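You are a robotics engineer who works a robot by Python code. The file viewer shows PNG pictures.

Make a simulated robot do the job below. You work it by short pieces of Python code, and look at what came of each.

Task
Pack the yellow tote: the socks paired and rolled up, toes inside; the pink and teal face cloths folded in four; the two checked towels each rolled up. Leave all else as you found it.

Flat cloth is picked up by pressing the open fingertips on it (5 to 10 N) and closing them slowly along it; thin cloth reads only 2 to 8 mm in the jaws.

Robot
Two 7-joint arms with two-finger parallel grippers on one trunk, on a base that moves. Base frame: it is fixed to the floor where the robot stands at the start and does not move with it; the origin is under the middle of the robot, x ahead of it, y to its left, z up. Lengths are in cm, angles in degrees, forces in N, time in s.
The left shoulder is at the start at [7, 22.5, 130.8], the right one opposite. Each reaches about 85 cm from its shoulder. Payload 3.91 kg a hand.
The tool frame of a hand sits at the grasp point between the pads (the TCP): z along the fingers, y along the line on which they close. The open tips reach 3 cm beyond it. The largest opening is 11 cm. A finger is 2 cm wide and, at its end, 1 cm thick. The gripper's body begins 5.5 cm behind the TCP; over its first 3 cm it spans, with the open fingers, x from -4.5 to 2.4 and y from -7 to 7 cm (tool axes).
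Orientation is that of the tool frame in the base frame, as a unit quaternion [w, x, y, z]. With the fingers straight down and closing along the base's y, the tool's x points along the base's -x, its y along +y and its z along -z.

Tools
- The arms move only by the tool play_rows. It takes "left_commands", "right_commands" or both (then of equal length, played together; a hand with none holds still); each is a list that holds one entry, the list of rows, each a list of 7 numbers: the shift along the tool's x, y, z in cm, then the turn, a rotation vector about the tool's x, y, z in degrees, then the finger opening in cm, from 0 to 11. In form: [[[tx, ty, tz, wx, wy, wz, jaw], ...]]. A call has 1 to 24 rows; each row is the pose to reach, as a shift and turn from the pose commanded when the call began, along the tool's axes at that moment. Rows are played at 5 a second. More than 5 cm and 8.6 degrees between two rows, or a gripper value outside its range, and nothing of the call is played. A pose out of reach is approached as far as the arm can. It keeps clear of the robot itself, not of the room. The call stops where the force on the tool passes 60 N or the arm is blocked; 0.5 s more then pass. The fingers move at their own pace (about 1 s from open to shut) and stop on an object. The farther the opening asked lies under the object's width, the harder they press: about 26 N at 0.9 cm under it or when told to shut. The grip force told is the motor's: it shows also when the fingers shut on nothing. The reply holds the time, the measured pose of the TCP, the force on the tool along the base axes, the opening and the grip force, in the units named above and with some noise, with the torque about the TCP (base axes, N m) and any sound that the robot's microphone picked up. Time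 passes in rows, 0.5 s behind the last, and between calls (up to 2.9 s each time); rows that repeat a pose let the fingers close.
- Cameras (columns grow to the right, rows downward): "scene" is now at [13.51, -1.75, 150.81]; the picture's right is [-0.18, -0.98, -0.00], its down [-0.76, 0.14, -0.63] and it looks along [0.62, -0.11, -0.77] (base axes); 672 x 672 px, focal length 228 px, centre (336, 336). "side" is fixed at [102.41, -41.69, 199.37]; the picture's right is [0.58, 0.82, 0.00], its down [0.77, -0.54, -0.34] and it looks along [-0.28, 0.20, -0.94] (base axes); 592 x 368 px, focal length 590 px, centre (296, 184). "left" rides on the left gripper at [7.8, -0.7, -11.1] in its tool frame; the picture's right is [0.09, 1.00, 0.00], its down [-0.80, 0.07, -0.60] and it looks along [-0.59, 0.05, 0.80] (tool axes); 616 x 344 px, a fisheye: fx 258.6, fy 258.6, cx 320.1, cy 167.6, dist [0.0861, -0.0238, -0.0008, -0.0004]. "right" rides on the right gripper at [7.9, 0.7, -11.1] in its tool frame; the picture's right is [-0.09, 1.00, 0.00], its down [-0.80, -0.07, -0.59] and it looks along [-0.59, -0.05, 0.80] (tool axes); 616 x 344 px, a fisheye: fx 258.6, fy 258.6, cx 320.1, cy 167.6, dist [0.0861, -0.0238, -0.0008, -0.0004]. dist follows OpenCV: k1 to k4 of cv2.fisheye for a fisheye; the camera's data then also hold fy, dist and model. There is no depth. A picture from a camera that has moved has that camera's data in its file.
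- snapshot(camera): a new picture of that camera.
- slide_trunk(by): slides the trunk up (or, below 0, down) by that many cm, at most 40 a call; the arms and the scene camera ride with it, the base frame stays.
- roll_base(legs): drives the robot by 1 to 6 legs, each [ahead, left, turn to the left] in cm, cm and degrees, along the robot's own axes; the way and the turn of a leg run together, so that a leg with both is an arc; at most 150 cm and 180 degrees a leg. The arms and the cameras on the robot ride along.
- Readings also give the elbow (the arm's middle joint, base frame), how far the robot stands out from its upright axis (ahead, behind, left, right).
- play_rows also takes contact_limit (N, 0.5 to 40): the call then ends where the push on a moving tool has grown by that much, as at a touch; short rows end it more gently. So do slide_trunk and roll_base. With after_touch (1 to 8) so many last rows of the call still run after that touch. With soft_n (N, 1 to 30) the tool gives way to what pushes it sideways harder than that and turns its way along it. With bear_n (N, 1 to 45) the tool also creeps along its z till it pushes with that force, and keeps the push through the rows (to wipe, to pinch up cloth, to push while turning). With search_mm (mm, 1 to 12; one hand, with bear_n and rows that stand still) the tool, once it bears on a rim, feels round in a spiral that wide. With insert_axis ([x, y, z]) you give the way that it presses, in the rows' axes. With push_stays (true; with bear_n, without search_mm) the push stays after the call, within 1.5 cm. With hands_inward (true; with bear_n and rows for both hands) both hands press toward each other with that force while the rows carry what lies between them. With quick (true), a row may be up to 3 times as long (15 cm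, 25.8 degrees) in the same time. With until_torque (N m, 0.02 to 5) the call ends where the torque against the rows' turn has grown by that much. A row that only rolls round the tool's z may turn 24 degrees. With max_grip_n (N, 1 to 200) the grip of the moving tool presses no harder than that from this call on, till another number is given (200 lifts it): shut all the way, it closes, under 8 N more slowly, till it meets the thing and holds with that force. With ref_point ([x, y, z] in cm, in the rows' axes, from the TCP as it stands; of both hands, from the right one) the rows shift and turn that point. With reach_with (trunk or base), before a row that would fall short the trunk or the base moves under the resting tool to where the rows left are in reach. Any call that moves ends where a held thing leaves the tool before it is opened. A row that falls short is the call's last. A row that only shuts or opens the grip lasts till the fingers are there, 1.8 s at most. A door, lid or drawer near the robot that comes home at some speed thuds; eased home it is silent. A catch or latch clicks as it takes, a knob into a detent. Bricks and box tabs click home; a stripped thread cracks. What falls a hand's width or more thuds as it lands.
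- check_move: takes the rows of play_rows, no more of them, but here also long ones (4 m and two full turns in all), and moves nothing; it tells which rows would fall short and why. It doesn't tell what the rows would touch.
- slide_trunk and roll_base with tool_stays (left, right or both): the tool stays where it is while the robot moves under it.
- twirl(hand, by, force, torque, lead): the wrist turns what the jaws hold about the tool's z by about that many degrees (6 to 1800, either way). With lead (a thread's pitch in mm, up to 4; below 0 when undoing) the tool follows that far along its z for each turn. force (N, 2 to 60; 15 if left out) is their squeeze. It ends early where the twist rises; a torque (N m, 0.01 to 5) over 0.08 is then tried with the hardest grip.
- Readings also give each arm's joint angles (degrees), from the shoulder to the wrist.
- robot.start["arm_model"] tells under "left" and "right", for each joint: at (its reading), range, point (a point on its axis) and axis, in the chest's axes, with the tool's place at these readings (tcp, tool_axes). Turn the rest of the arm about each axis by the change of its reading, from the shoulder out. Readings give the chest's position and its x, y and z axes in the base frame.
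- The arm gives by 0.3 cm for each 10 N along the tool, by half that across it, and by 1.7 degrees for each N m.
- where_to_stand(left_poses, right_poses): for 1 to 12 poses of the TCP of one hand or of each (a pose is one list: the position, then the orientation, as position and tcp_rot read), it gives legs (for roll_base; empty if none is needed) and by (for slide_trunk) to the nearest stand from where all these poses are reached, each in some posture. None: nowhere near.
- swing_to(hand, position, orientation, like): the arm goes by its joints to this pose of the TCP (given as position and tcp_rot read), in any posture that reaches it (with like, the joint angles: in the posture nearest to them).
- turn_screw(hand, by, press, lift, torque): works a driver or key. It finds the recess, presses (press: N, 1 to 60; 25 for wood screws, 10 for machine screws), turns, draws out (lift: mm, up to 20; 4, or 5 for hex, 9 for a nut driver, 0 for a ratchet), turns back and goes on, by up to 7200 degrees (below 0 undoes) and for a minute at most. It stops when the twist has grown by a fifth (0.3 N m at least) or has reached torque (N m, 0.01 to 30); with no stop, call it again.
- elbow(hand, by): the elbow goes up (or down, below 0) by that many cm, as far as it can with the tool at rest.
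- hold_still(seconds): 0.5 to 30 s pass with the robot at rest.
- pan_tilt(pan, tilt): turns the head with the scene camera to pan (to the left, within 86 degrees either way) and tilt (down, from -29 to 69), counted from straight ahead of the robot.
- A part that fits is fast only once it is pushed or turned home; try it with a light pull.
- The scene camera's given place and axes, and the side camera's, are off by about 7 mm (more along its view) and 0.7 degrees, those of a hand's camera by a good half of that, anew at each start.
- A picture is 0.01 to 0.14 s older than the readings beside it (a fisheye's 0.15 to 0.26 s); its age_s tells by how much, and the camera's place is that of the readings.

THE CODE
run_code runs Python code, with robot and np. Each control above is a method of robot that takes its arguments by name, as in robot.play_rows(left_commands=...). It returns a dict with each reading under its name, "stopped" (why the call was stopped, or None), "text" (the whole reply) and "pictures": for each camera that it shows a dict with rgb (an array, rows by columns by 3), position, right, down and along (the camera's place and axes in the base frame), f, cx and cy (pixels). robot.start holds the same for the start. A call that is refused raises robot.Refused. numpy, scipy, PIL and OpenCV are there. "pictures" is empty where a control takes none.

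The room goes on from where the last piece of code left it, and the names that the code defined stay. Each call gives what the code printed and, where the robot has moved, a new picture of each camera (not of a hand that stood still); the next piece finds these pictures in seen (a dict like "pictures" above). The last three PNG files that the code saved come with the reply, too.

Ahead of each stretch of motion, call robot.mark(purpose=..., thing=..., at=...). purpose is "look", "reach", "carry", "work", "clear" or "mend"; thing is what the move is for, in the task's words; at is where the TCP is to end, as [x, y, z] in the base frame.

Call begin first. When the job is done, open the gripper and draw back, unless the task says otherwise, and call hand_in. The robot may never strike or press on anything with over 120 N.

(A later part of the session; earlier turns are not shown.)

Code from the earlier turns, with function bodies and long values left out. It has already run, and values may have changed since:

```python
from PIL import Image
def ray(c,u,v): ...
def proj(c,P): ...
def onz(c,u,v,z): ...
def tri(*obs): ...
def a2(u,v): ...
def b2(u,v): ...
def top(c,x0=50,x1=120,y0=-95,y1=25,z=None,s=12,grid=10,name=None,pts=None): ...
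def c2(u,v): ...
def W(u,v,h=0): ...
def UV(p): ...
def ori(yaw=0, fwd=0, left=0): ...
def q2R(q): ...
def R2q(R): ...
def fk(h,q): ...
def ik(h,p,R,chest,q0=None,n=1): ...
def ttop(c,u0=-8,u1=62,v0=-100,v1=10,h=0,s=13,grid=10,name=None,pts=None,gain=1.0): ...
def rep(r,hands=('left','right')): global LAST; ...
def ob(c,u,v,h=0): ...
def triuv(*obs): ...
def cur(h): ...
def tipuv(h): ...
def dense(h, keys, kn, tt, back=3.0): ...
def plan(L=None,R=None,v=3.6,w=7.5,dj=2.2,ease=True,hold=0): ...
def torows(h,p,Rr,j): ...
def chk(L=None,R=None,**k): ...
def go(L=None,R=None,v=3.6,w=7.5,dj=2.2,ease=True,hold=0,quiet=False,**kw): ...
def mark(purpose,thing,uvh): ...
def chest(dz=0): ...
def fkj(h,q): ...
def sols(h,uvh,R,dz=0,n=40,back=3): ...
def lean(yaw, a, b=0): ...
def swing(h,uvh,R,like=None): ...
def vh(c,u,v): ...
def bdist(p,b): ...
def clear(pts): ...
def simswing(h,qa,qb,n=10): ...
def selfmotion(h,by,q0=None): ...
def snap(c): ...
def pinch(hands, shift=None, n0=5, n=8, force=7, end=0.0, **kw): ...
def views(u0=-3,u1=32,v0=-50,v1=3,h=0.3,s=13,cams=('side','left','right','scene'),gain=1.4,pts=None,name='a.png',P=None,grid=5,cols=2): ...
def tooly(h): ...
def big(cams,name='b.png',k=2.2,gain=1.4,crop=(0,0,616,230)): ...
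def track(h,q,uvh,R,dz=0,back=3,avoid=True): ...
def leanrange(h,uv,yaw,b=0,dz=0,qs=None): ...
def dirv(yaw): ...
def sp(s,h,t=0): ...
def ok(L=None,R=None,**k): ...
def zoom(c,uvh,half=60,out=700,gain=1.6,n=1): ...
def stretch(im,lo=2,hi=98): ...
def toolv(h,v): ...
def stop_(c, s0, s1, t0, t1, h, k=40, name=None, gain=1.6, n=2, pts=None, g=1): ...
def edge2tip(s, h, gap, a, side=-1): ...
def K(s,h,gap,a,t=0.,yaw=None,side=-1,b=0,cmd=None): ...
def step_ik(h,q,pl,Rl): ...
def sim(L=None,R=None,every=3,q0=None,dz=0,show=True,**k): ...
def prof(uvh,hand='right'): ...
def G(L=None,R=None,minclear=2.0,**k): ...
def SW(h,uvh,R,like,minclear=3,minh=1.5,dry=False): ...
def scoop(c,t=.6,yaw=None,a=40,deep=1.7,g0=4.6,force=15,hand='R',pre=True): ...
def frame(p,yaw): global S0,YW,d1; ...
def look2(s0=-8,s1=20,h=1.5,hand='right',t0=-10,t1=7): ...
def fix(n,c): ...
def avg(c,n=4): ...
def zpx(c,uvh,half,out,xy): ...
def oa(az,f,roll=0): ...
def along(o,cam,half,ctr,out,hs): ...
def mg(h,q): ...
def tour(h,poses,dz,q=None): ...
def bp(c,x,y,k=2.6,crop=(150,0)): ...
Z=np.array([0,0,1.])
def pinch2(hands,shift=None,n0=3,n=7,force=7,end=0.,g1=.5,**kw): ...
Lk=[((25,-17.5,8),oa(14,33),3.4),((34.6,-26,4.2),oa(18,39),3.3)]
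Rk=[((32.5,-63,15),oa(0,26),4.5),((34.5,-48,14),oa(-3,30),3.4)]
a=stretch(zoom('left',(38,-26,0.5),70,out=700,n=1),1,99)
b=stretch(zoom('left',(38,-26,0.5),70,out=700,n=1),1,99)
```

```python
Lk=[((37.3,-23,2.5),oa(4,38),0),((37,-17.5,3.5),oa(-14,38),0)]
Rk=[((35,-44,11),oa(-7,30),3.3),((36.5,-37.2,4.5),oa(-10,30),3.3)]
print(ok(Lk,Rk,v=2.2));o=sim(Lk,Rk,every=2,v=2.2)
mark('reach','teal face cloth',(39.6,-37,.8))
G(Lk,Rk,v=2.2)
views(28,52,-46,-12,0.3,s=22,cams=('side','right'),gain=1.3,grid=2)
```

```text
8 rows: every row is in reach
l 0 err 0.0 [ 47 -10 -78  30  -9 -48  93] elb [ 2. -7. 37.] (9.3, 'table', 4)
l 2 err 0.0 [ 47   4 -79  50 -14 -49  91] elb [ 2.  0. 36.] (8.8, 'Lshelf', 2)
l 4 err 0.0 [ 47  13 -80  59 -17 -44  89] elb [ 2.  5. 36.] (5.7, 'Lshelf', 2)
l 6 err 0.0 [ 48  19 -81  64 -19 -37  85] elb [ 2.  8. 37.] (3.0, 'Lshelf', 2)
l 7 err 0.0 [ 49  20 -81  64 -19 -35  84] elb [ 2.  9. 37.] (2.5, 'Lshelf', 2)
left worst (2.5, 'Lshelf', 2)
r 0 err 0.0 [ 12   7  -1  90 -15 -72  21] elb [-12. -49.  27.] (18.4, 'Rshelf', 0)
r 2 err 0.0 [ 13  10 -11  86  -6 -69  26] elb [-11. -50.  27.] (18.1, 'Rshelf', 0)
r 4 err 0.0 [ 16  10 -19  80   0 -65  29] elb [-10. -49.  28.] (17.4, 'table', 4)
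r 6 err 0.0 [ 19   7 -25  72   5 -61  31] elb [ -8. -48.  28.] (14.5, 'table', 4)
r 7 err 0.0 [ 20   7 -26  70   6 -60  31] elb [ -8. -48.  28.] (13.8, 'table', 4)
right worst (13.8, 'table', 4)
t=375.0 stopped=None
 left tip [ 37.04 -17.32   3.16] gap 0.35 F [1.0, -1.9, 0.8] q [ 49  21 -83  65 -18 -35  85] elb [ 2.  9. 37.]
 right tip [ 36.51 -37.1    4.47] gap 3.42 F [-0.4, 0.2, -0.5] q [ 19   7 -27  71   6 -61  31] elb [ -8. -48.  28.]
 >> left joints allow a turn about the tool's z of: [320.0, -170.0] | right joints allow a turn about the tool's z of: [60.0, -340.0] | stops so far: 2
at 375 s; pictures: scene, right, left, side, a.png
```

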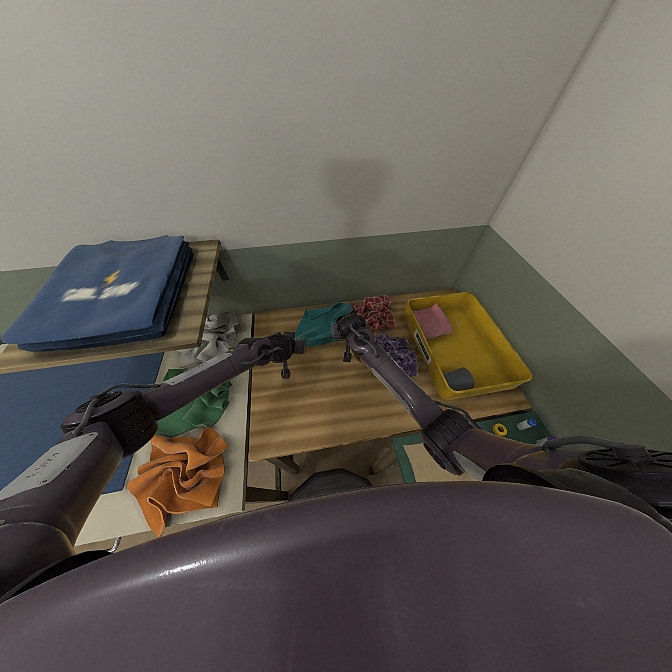

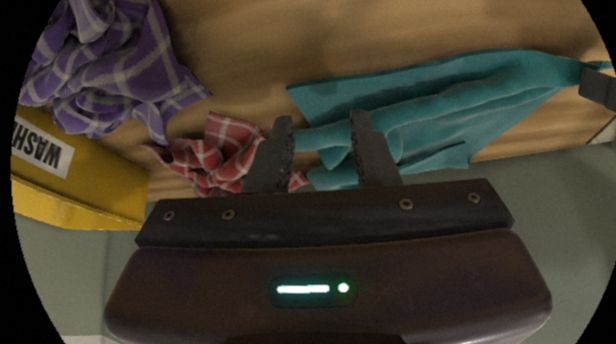

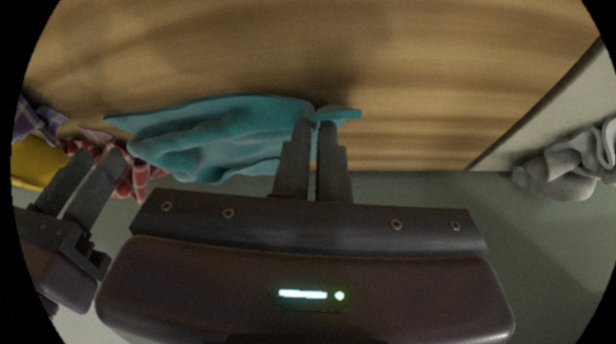

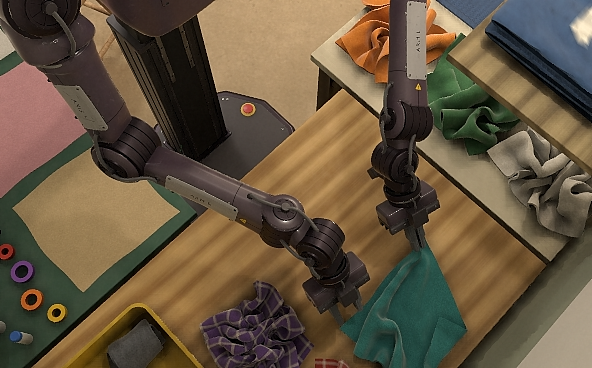

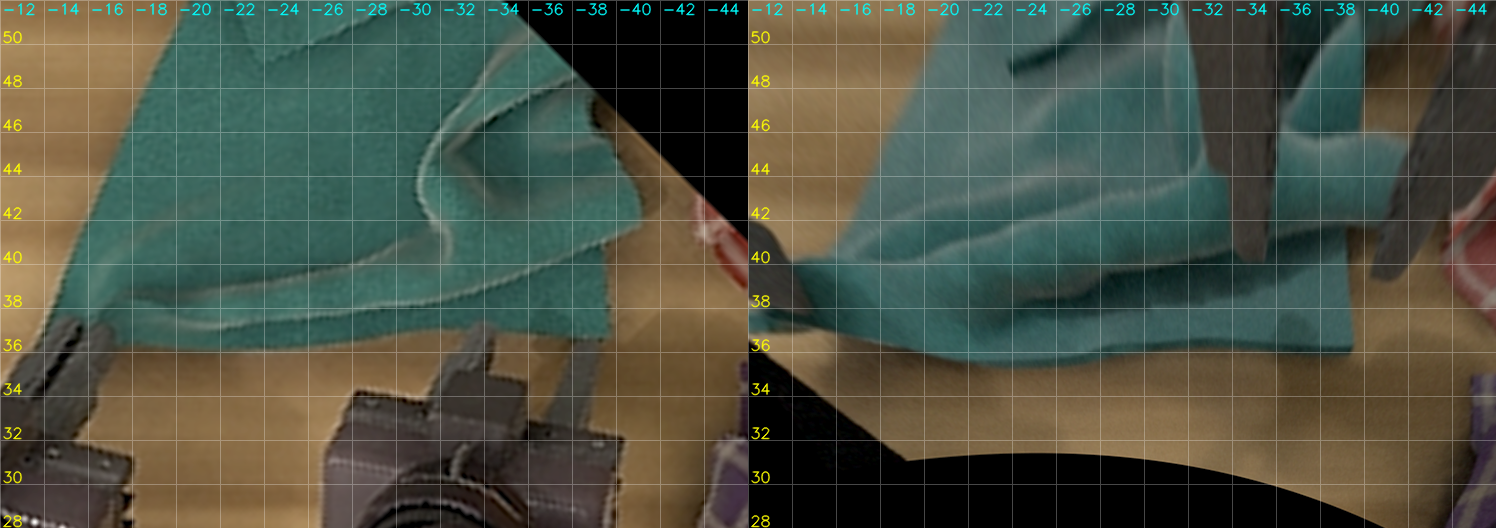

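```python
G(R=[((36.8,-36.7,2.4),oa(-2,23),3.5),((37.35,-36.65,1.05),oa(0,22),3.5)],v=2,quiet=True)
a=stretch(zoom('right',(38,-37,0.5),70,out=700,n=1),1,99)
pinch2(['right'],{'right':1},n0=3,n=6,force=7)
b=stretch(zoom('right',(38,-36,0.5),70,out=700,n=1),1,99)
Image.fromarray(np.hstack([a,b])).save('a.png')
```

```text
t=383.5 stopped=None
 right tip [ 37.94 -35.17   0.47] gap 0.00 F [-2.3, -2.4, 8.1] q [ 27   1 -20  53  -5 -57  25] elb [ -4. -45.  30.]
 >> right joints allow a turn about the tool's z of: [60.0, -320.0] | stops so far: 2
at 384 s; pictures: scene, right, side, a.png
```

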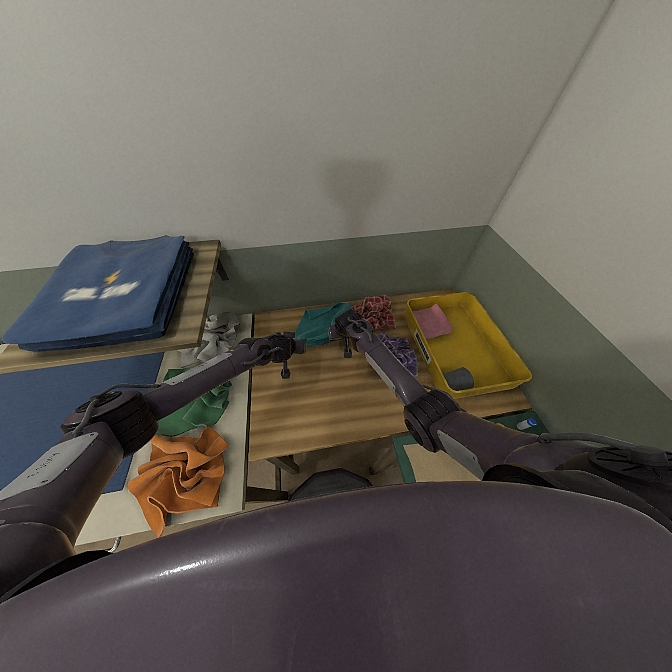

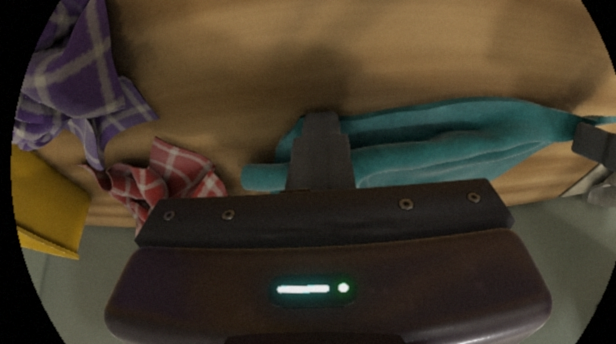

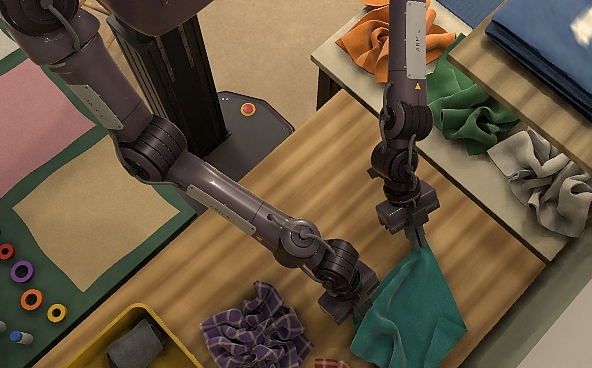

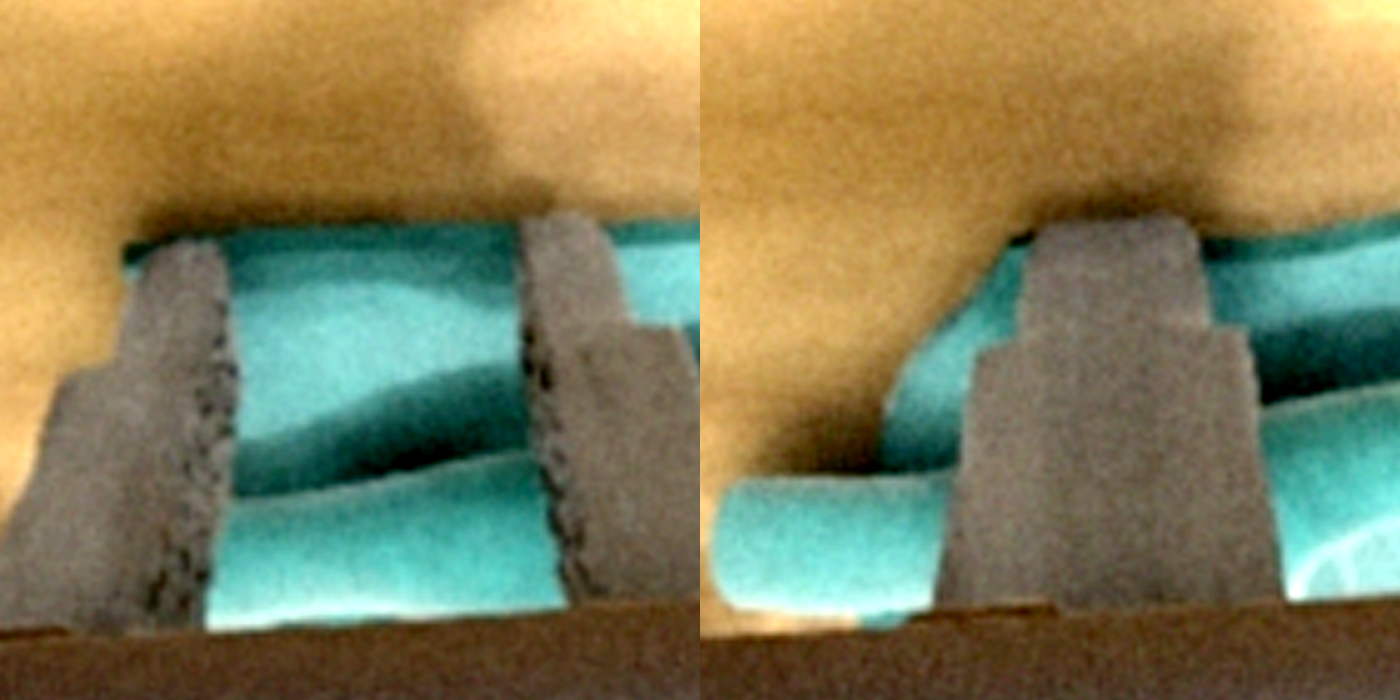

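```python
mark('mend','teal face cloth',(38,-33.6,.6))
G(R=[((37.3,-35,1.8),oa(0,22),1.0),((36.8,-34.2,3.0),oa(0,22),3.6)],v=2,dj=1.5,hold=1)
views(30,48,-44,-14,0.3,s=26,cams=('left','right'),gain=1.3,grid=2)
Image.fromarray(stretch(zoom('right',(38,-33,0.5),90,out=800,n=2),1,99)).save('b.png')
```

```text
t=385.4 stopped=None
 right tip [ 36.59 -34.25   2.52] gap 3.62 F [0.4, 0.2, -1.4] q [ 24   2 -21  62  -5 -63  26] elb [ -6. -45.  29.]
 >> right joints allow a turn about the tool's z of: [50.0, -330.0] | stops so far: 2
at 385 s; pictures: scene, right, side, a.png, b.png
```

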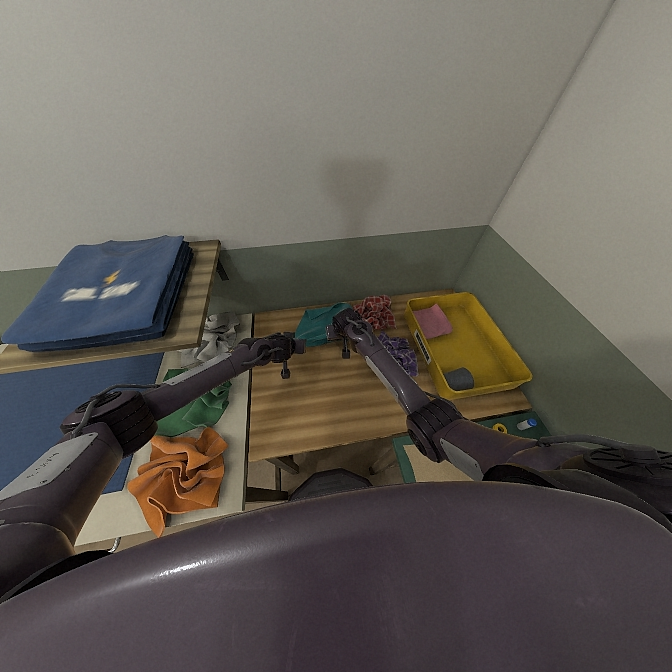

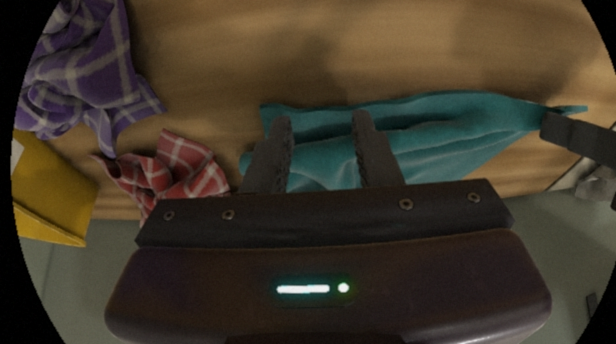

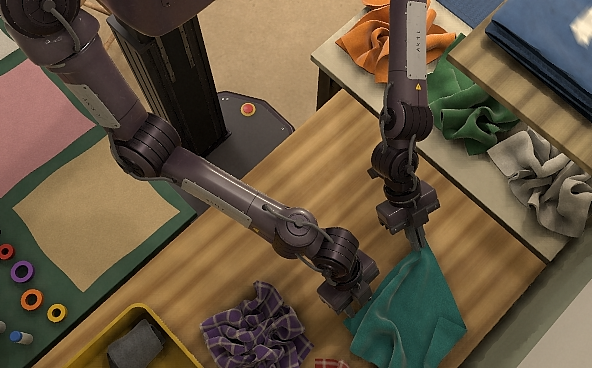

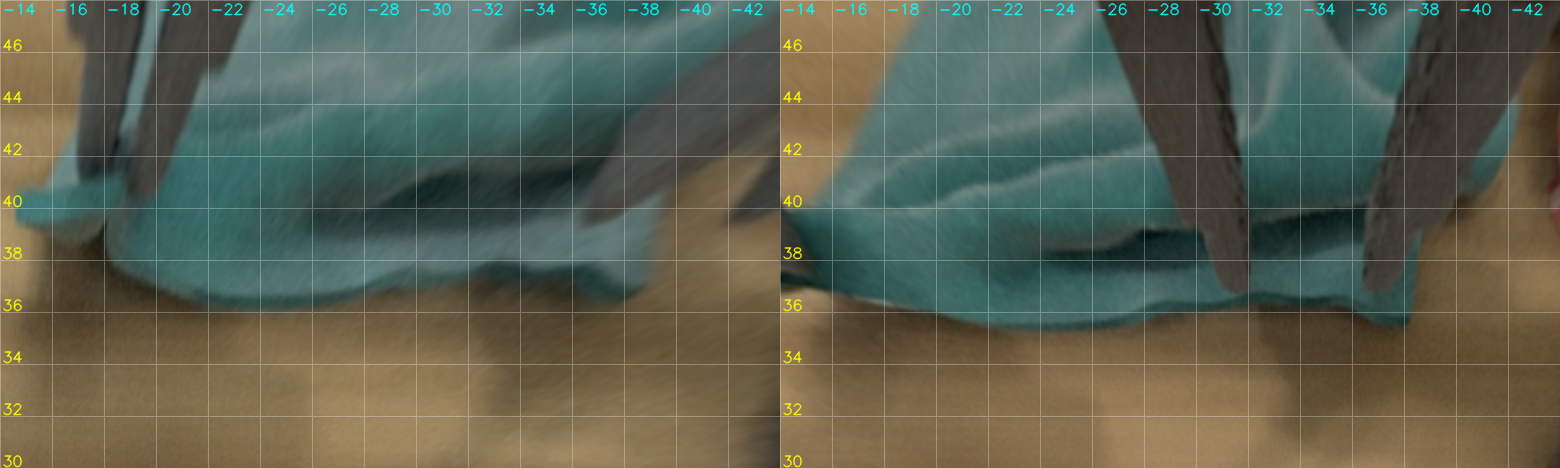

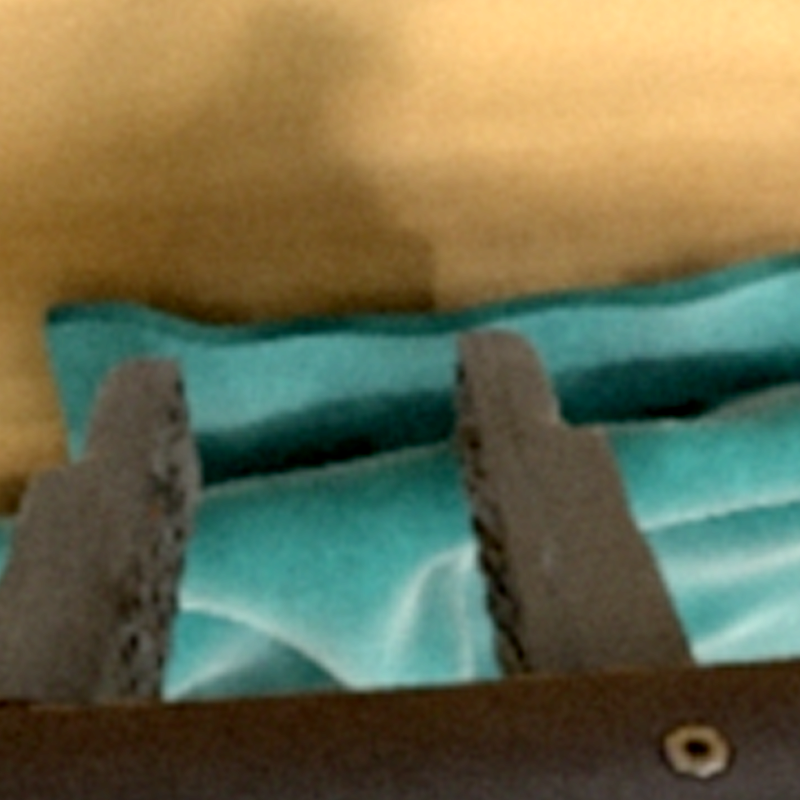

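```python
G(R=[((37.0,-35.1,1.5),oa(-6,22),3.9),((38.1,-35.2,1.0),oa(-6,21),3.9)],v=1.2,quiet=True)
a=stretch(zoom('right',(38,-35,0.5),70,out=700,n=1),1,99)
pinch2(['right'],n0=3,n=8,force=7)
b=stretch(zoom('right',(38,-35,0.5),70,out=700,n=1),1,99)
Image.fromarray(np.hstack([a,b])).save('a.png')
```

```text
t=391.6 stopped=None
 right tip [ 38.5  -35.18   0.62] gap 0.41 F [-1.3, -0.2, 6.9] q [ 30   0 -21  50  -2 -58  28] elb [ -3. -44.  31.]
 >> right joints allow a turn about the tool's z of: [60.0, -330.0] | stops so far: 2
at 392 s; pictures: scene, right, side, a.png
```

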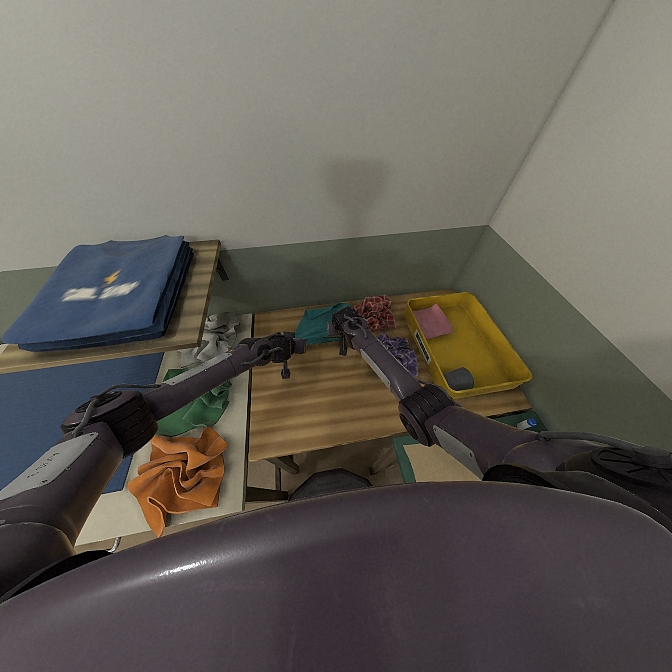

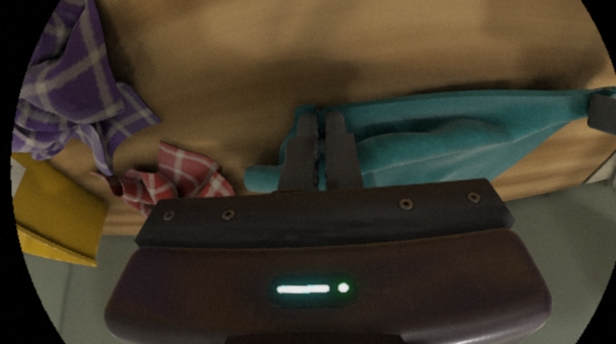

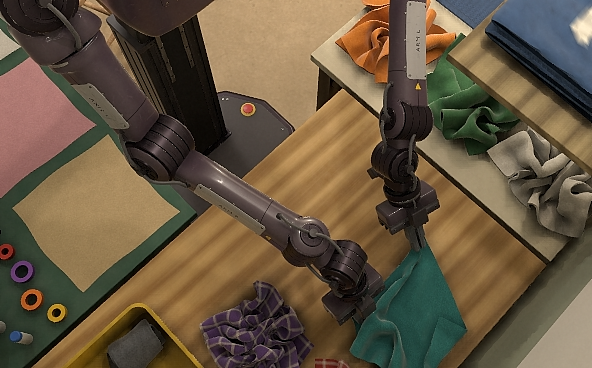

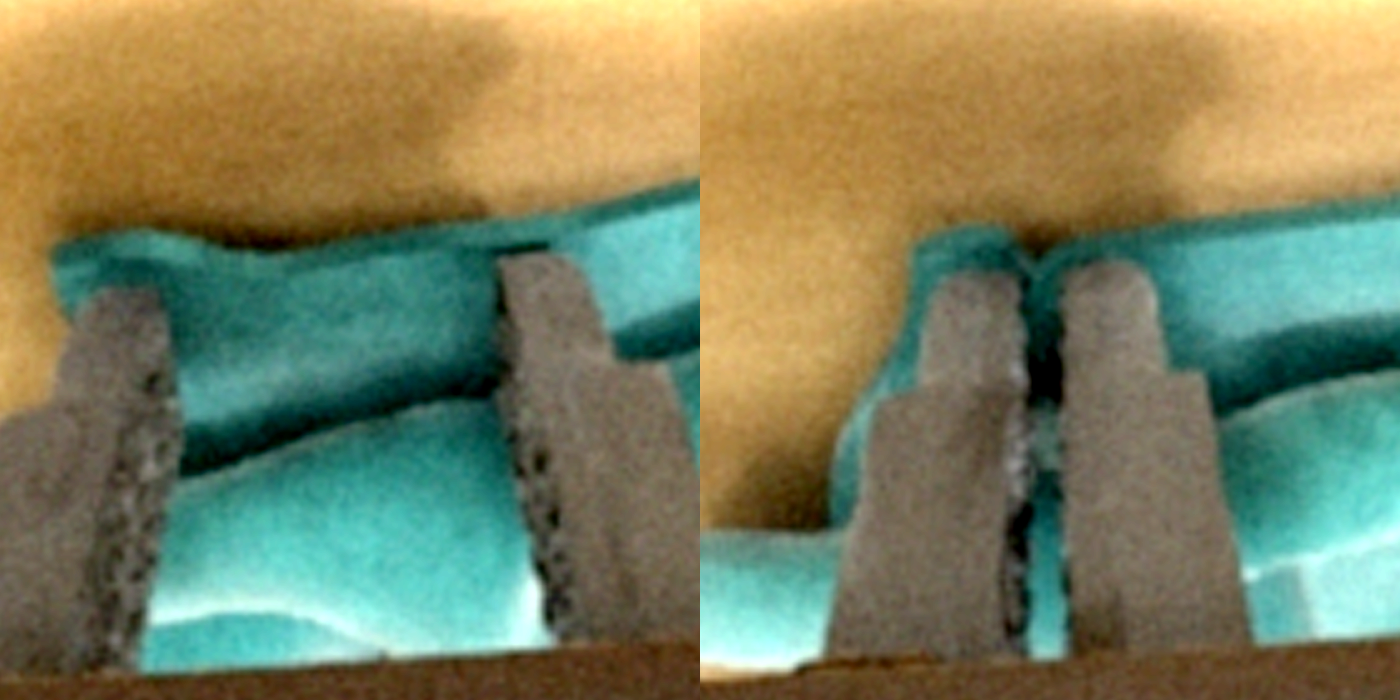

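```python
Lk=[((32,-17.5,7),oa(-16,38),0),((25,-16,18),oa(-16,40),0),((19,-14.5,29),oa(-16,46),0)]
Rk=[((33,-35.5,7),oa(-6,26),0),((25.5,-34.1,18),oa(-6,36),0),((19,-32.7,29),oa(-6,46),0)]
print(ok(Lk,Rk)); o=sim(Lk,Rk,every=2)
```

```text
11 rows: every row is in reach
l 0 err 0.0 [ 49  23 -83  68 -19 -36  85] elb [ 2. 10. 37.] (2.5, 'Lshelf', 2)
l 2 err 0.0 [ 48  30 -82  84 -22 -43  88] elb [ 0. 14. 38.] (3.5, 'Lshelf', 2)
l 4 err 0.0 [ 47  38 -78 100 -29 -50  93] elb [-1. 17. 39.] (4.4, 'Lshelf', 3)
l 6 err 0.0 [ 46  43 -71 114 -42 -56 104] elb [-3. 19. 40.] (7.4, 'Lshelf', 3)
l 8 err 0.0 [ 45  45 -62 126 -60 -60 118] elb [-3. 20. 41.] (10.6, 'Lstack', 2)
l 10 err 0.0 [ 47  44 -57 134 -79 -61 136] elb [-2. 20. 41.] (13.2, 'Lstack', 2)
left worst (2.5, 'Lshelf', 2)
r 0 err 0.0 [ 26   1 -21  57  -1 -61  28] elb [ -5. -45.  30.] (12.3, 'table', 4)
r 2 err 0.0 [ 14   7 -24  82   2 -69  29] elb [-10. -48.  28.] (17.1, 'table', 4)
r 4 err 0.0 [  9  15 -31 100   8 -75  32] elb [-13. -51.  27.] (15.8, 'Rshelf', 1)
r 6 err 0.0 [  9  26 -41 115  15 -80  37] elb [-14. -57.  29.] (11.2, 'Rshelf', 1)
r 8 err 0.0 [ 20  38 -56 127  20 -87  48] elb [-10. -62.  33.] (9.6, 'Rshelf', 1)
r 10 err 0.0 [ 31  45 -66 136  17 -93  60] elb [ -7. -64.  37.] (11.5, 'Rshelf', 1)
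right worst (9.6, 'Rshelf', 1)
at 392 s; pictures: scene, side
```

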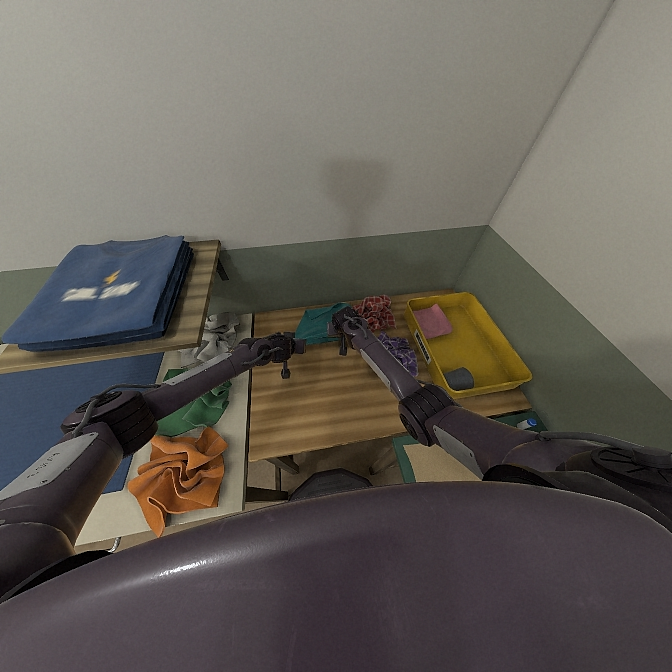

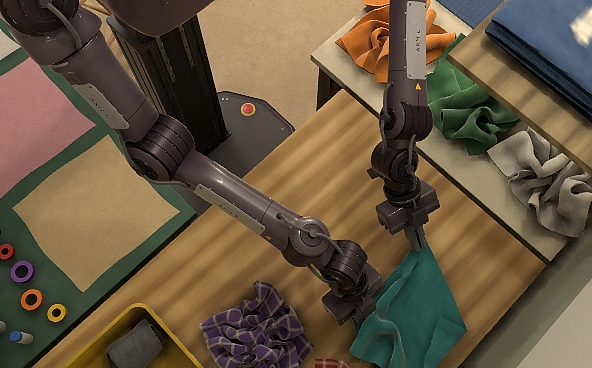

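```python
Lk=[((31,-17.8,6),oa(-12,40),0),((24.5,-16.5,18),oa(-10,45),0),((20,-14.8,29),oa(-8,52),0)]
Rk=[((32,-35.7,6),oa(-6,28),0),((25,-34.5,18),oa(-5,40),0),((20,-32.9,29),oa(-4,52),0)]
o=sim(Lk,Rk,every=20)
mark('work','teal face cloth',(20,-32.9,29))
G(Lk,Rk,v=3.0,hold=2)
Image.fromarray(np.hstack([zoom('side',(23,-24,17),110,out=800,gain=1.3,n=2),stretch(zoom('scene',(22,-24,15),90,out=800,gain=1.3,n=2),1,99)])).save('a.png')
```

```text
l 0 err 0.0 [ 48  22 -83  68 -17 -37  85] elb [ 2. 10. 37.] (2.9, 'Lshelf', 2)
l 10 err 0.0 [ 29  44 -52 135 -39 -78  98] elb [-8. 20. 37.] (13.9, 'Lstack', 3)
left worst (2.9, 'Lshelf', 2)
r 0 err 0.0 [ 25   2 -21  58  -1 -60  28] elb [ -5. -45.  30.] (11.9, 'table', 4)
r 10 err 0.0 [ 51  50 -90 135  29 -88  63] elb [ -3. -66.  43.] (15.2, 'Rshelf', 0)
right worst (8.7, 'Rshelf', 1)
t=395.4 stopped=None
 left tip [ 20.1  -14.83  29.06] gap 0.35 F [0.0, -3.2, 0.4] q [ 28  43 -49 135 -47 -78 102] elb [-8. 19. 36.]
 right tip [ 19.86 -32.82  28.63] gap 0.38 F [-0.6, 0.8, -0.7] q [ 56  49 -96 135  32 -89  64] elb [ -2. -66.  44.]
 >> left joints allow a turn about the tool's z of: [360.0, -210.0] | right joints allow a turn about the tool's z of: [130.0, -290.0] | stops so far: 2
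at 397 s; pictures: scene, right, left, side, a.png
```

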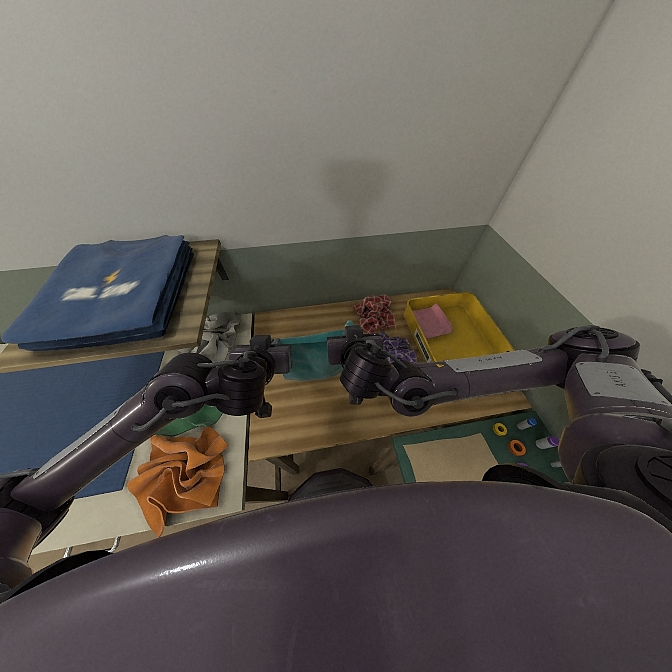

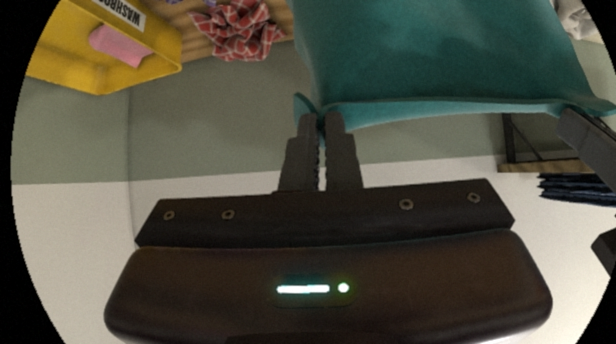

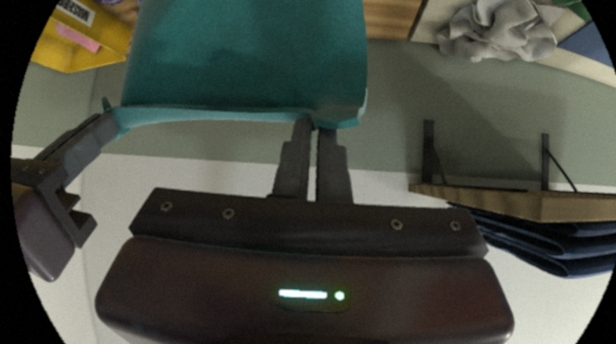

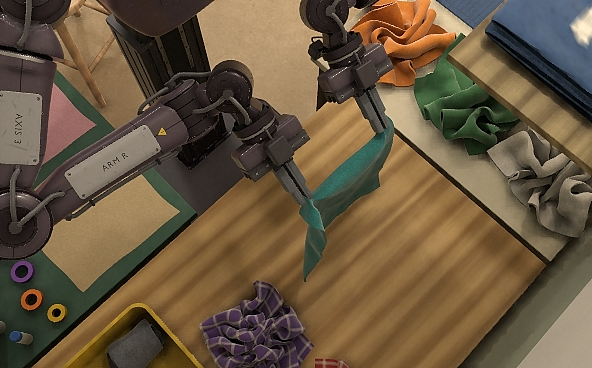

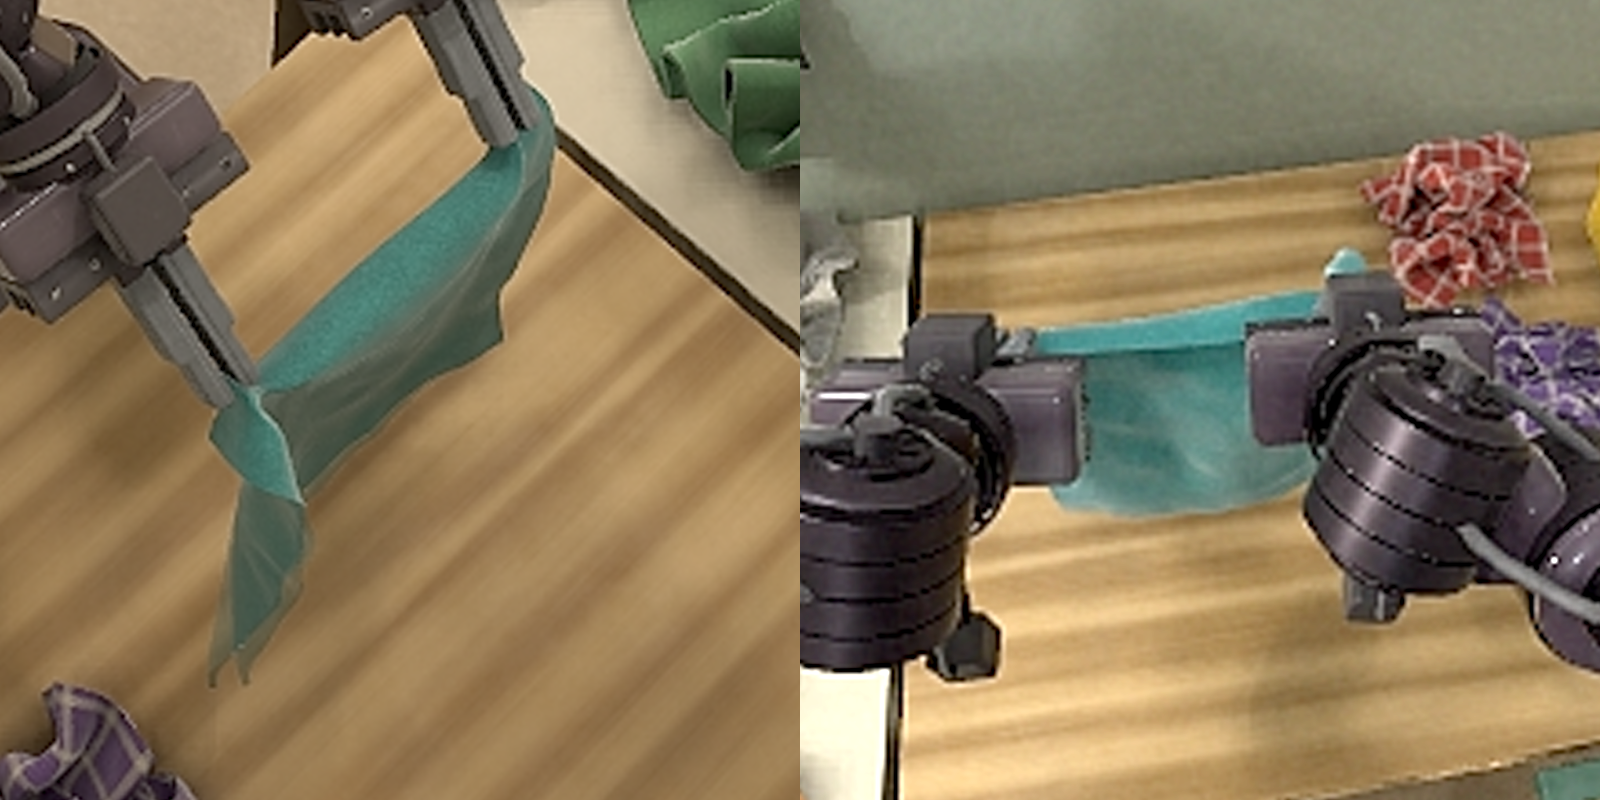

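```python
def two(keys,vl,vr,al,ar):
    return [((u,vl,h),oa(al,f),0) for u,h,f in keys],[((u,vr,h),oa(ar,f),0) for u,h,f in keys]
Lk,Rk=two([(15.5,27.5,44),(13,25,38),(15.5,23,36),(21,21.5,36),(35,9,38)],-15.6,-33.7,-8,-4)
print(ok(Lk,Rk,v=2.2)); o=sim(Lk,Rk,every=2,v=2.2)
```

```text
18 rows: every row is in reach
l 0 err 0.0 [ 20  37 -42 135 -50 -81  98] elb [-10.  17.  33.] (14.3, 'Lstack', 3)
l 2 err 0.0 [  2  23 -30 138 -51 -89  82] elb [-17.  11.  28.] (16.6, 'Lstack', 3)
l 4 err 0.0 [ -2  19 -28 134 -50 -89  76] elb [-19.   9.  27.] (16.2, 'Lshelf', 3)
l 6 err 0.0 [  3  18 -27 127 -50 -86  75] elb [-17.   9.  27.] (12.7, 'Lshelf', 3)
l 8 err 0.0 [ 10  19 -28 118 -49 -81  75] elb [-13.   9.  28.] (9.5, 'Lshelf', 3)
l 10 err 0.0 [ 17  23 -35 110 -44 -74  76] elb [-10.  11.  29.] (6.7, 'Lshelf', 3)
l 12 err 0.0 [ 24  26 -42 102 -36 -67  75] elb [-7. 12. 31.] (4.6, 'Lshelf', 3)
l 14 err 0.0 [ 29  26 -49  93 -28 -61  72] elb [-5. 12. 32.] (3.7, 'Lshelf', 3)
l 16 err 0.0 [ 32  24 -55  83 -21 -54  69] elb [-4. 11. 33.] (3.6, 'Lshelf', 3)
l 17 err 0.0 [ 33  24 -56  81 -19 -53  68] elb [-4. 11. 33.] (3.7, 'Lshelf', 3)
left worst (3.6, 'Lshelf', 3)
r 0 err 0.0 [ 52  50 -92 136  34 -89  60] elb [ -3. -67.  43.] (15.1, 'Rshelf', 0)
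r 2 err 0.0 [ 42  51 -87 140  40 -93  51] elb [ -6. -67.  41.] (12.8, 'Rshelf', 0)
r 4 err 0.0 [ 32  47 -80 137  49 -93  38] elb [ -8. -65.  37.] (10.8, 'Rshelf', 1)
r 6 err 0.0 [ 22  38 -67 128  56 -90  20] elb [-10. -62.  33.] (10.2, 'Rshelf', 1)
r 8 err 0.0 [ 14  27 -53 120  55 -86   6] elb [-12. -57.  30.] (11.8, 'Rshelf', 1)
r 10 err 0.0 [  9  16 -41 111  49 -79  -2] elb [-14. -52.  27.] (15.5, 'Rshelf', 1)
r 12 err 0.0 [  7   7 -32 103  40 -71  -4] elb [-14. -47.  26.] (18.6, 'Rshelf', 0)
r 14 err 0.0 [  7   1 -26  94  33 -64  -3] elb [-14. -45.  26.] (20.3, 'Rshelf', 0)
r 16 err 0.0 [ 10  -2 -22  84  27 -56  -1] elb [-13. -43.  27.] (17.8, 'table', 4)
r 17 err 0.0 [ 10  -3 -21  82  25 -55   0] elb [-13. -43.  27.] (17.0, 'table', 4)
right worst (10.2, 'Rshelf', 1)
at 399 s; pictures: scene, side
```

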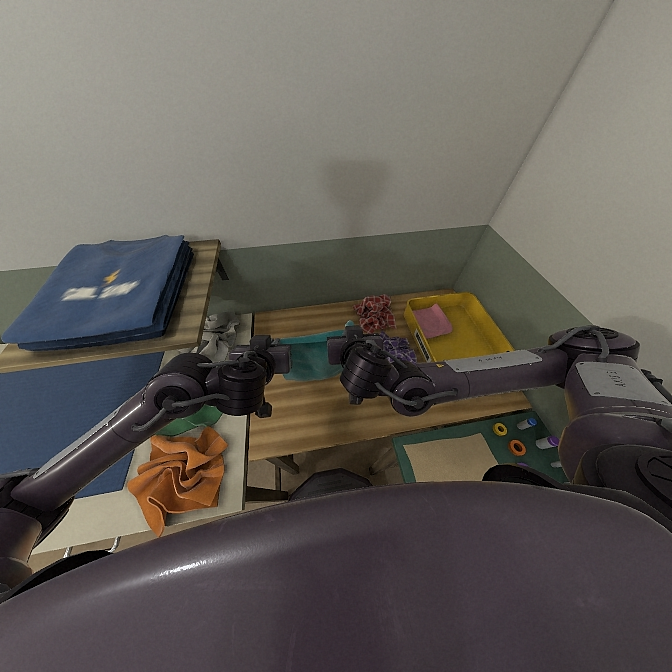

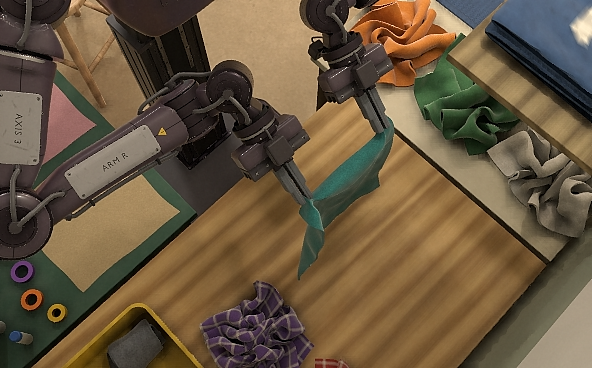

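```python
keys=[(15.5,27.5,44,-7),(13,25,38,-6),(15.5,23,36,-4),(21,21.5,37,-3),(34,9,39,-2)]
Lk=[((u,-15.6,h),oa(a,f),0) for u,h,f,a in keys];Rk=[((u,-33.7,h),oa(-2,f),0) for u,h,f,a in keys]
o=sim(Lk,Rk,every=30,v=2.2)
G(Lk,Rk,v=2.2,hold=1)
cs=avg('side',3);cc=avg('scene',3)
views(5,42,-44,-4,0.3,s=20,cams=('side','scene'),P={'side':cs,'scene':cc},gain=1.3)
```

```text
l 0 err 0.0 [ 20  37 -42 135 -49 -81  98] elb [-10.  17.  33.] (14.3, 'Lstack', 3)
l 17 err 0.0 [ 38  26 -66  83 -18 -56  82] elb [-2. 12. 34.] (4.5, 'Lshelf', 2)
left worst (4.5, 'Lshelf', 2)
r 0 err 0.0 [ 51  51 -92 137  35 -89  59] elb [ -4. -67.  43.] (14.9, 'Rshelf', 0)
r 17 err 0.0 [  7  -2 -20  85  23 -54  -1] elb [-14. -43.  26.] (16.8, 'table', 4)
right worst (9.3, 'Rshelf', 1)
t=403.7 stopped=None
 left tip [ 33.96 -15.56   8.98] gap 0.35 F [-0.1, -3.5, 2.7] q [ 37  26 -65  84 -18 -56  81] elb [-3. 12. 34.]
 right tip [ 34.01 -33.8    8.99] gap 0.38 F [0.3, 1.8, -0.5] q [  8   0 -23  86  24 -55   2] elb [-14. -44.  26.]
 >> left joints allow a turn about the tool's z of: [340.0, -160.0] | right joints allow a turn about the tool's z of: [20.0, -340.0] | stops so far: 2
at 405 s; pictures: scene, right, left, side, a.png
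```

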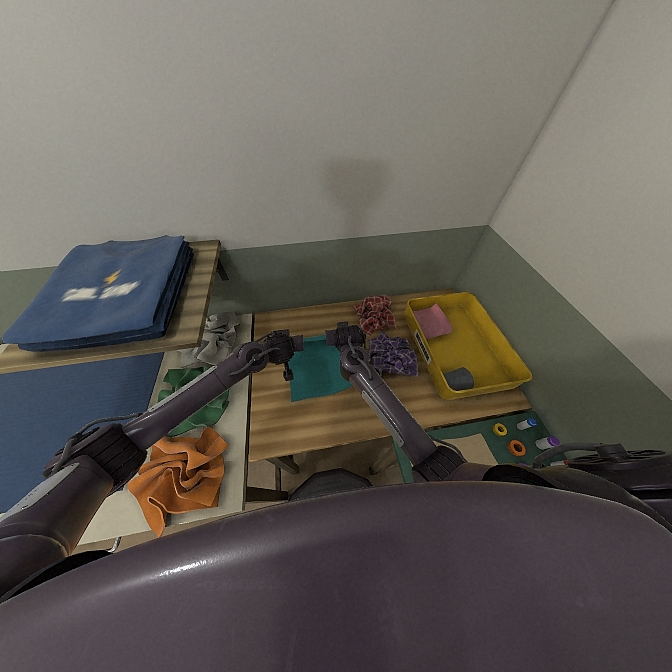

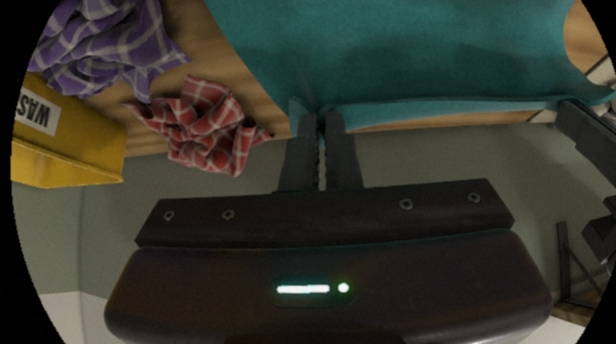

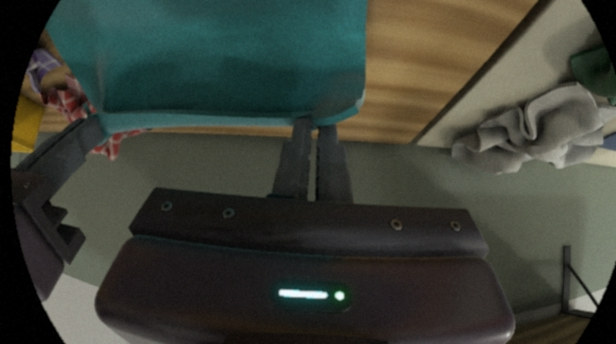

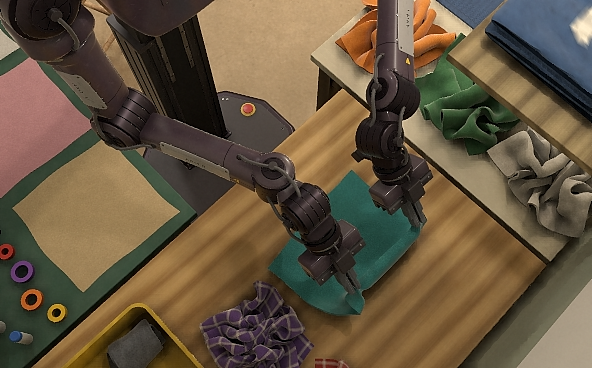

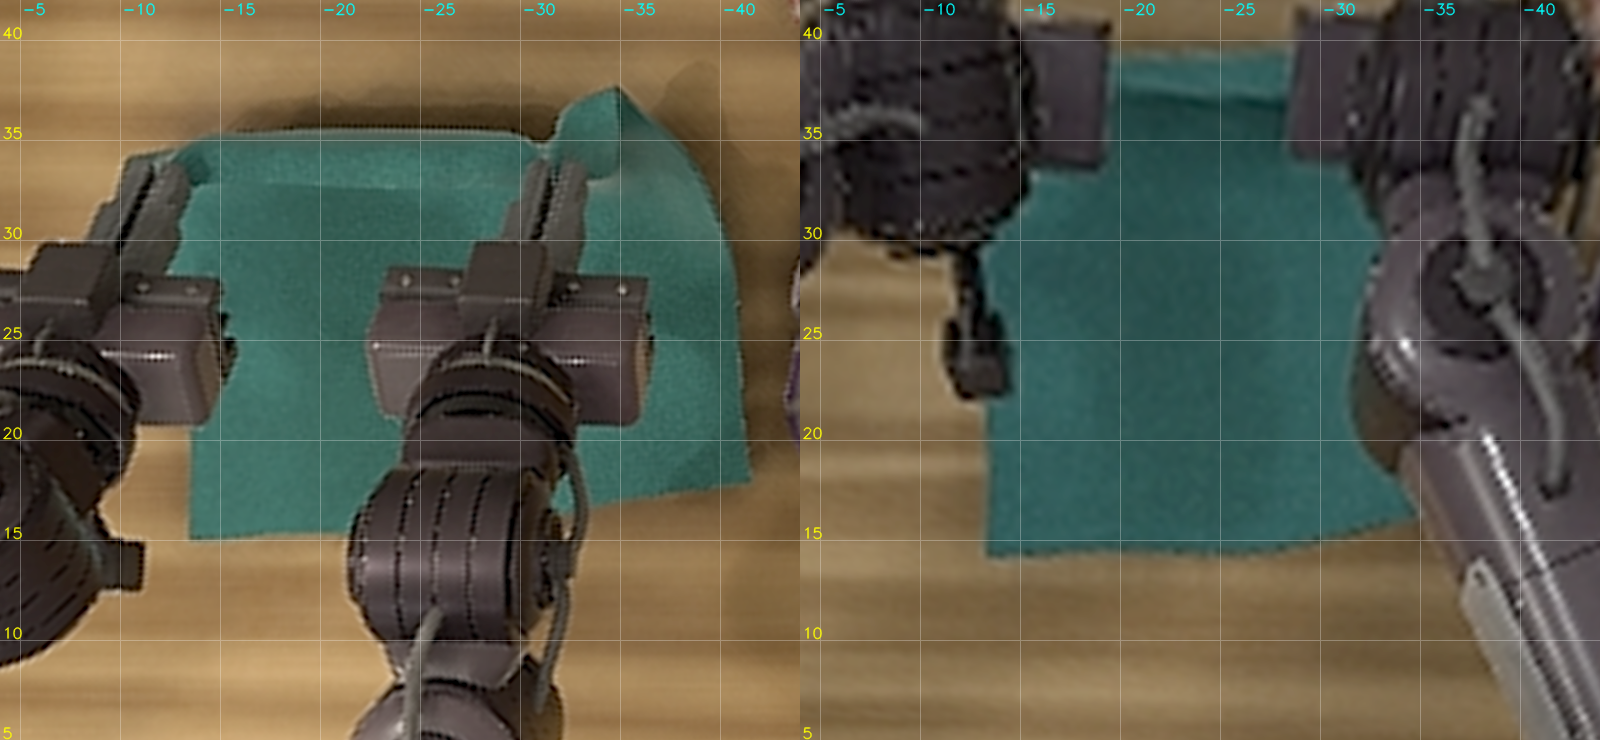

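```python
A=np.array([15.0,-13.5,0]);B=np.array([17.7,-41.5,0]);e=(A-B)/np.linalg.norm(A-B);n_=np.array([e[1],-e[0],0]);az=np.degrees(np.arctan2(n_[1],n_[0]));print(az)
TL=A-4.8*e+1.9*n_;TR=B+5.2*e+1.8*n_;print(TL,TR,np.linalg.norm(TL-TR))
Lk=[(TL+d*n_+h*Z,oa(a,f),0) for d,h,a,f in ((12,10.5,-2,37),(6,9,-2,35),(1.8,5.5,-2,32),(.3,3,-2,30))]
Rk=[(TR+d*n_+h*Z,oa(a,f),0) for d,h,a,f in ((11,10.5,0,35),(5.5,9,2,30),(1.8,5.5,3,24),(.3,3,4,20))]
print(ok(Lk,Rk,v=2));o=sim(Lk,Rk,every=4,v=2)
mark('work','teal face cloth',TR+Z)
G(Lk,Rk,v=2,hold=1)
views(8,40,-46,-6,0.5,s=18,gain=1.3)
```

```text
5.507920549804673
[ 17.35194769 -18.09546973   0.        ] [ 18.99257585 -36.15123868   0.        ] 18.13015314062763
11 rows: every row is in reach
l 0 err 0.0 [ 37  26 -64  85 -19 -58  81] elb [-3. 12. 34.] (5.0, 'Lshelf', 2)
l 4 err 0.0 [ 31  29 -65  98 -19 -66  85] elb [-5. 13. 33.] (8.8, 'Lshelf', 3)
l 8 err 0.0 [ 28  31 -74 100 -14 -67  87] elb [-7. 14. 33.] (12.7, 'Lshelf', 3)
l 10 err 0.0 [ 28  31 -76  98 -12 -66  87] elb [-7. 14. 32.] (12.3, 'table', 4)
left worst (5.0, 'Lshelf', 2)
r 0 err 0.0 [  7   0 -22  88  22 -56   2] elb [-14. -44.  26.] (17.5, 'table', 4)
r 4 err 0.0 [ -3   3 -20 101  20 -65  -1] elb [-19. -46.  26.] (18.8, 'table', 4)
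r 8 err 0.0 [-10   3 -18 102  17 -68  -2] elb [-23. -46.  26.] (15.6, 'table', 4)
r 10 err 0.0 [-10   2 -17 100  15 -69  -3] elb [-23. -45.  26.] (13.5, 'table', 4)
right worst (13.5, 'table', 4)
t=411.9 stopped=None
 left tip [ 17.66 -18.1    3.01] gap 0.35 F [0.4, -2.8, 0.0] q [ 28  31 -76  98 -13 -66  88] elb [-7. 14. 32.]
 right tip [ 19.31 -36.19   2.96] gap 0.38 F [-0.4, 2.3, -0.1] q [-10   2 -17 100  16 -69  -3] elb [-23. -45.  26.]
 >> left joints allow a turn about the tool's z of: [350.0, -180.0] | right joints allow a turn about the tool's z of: [30.0, -330.0] | stops so far: 2
at 412 s; pictures: scene, right, left, side, a.png
```

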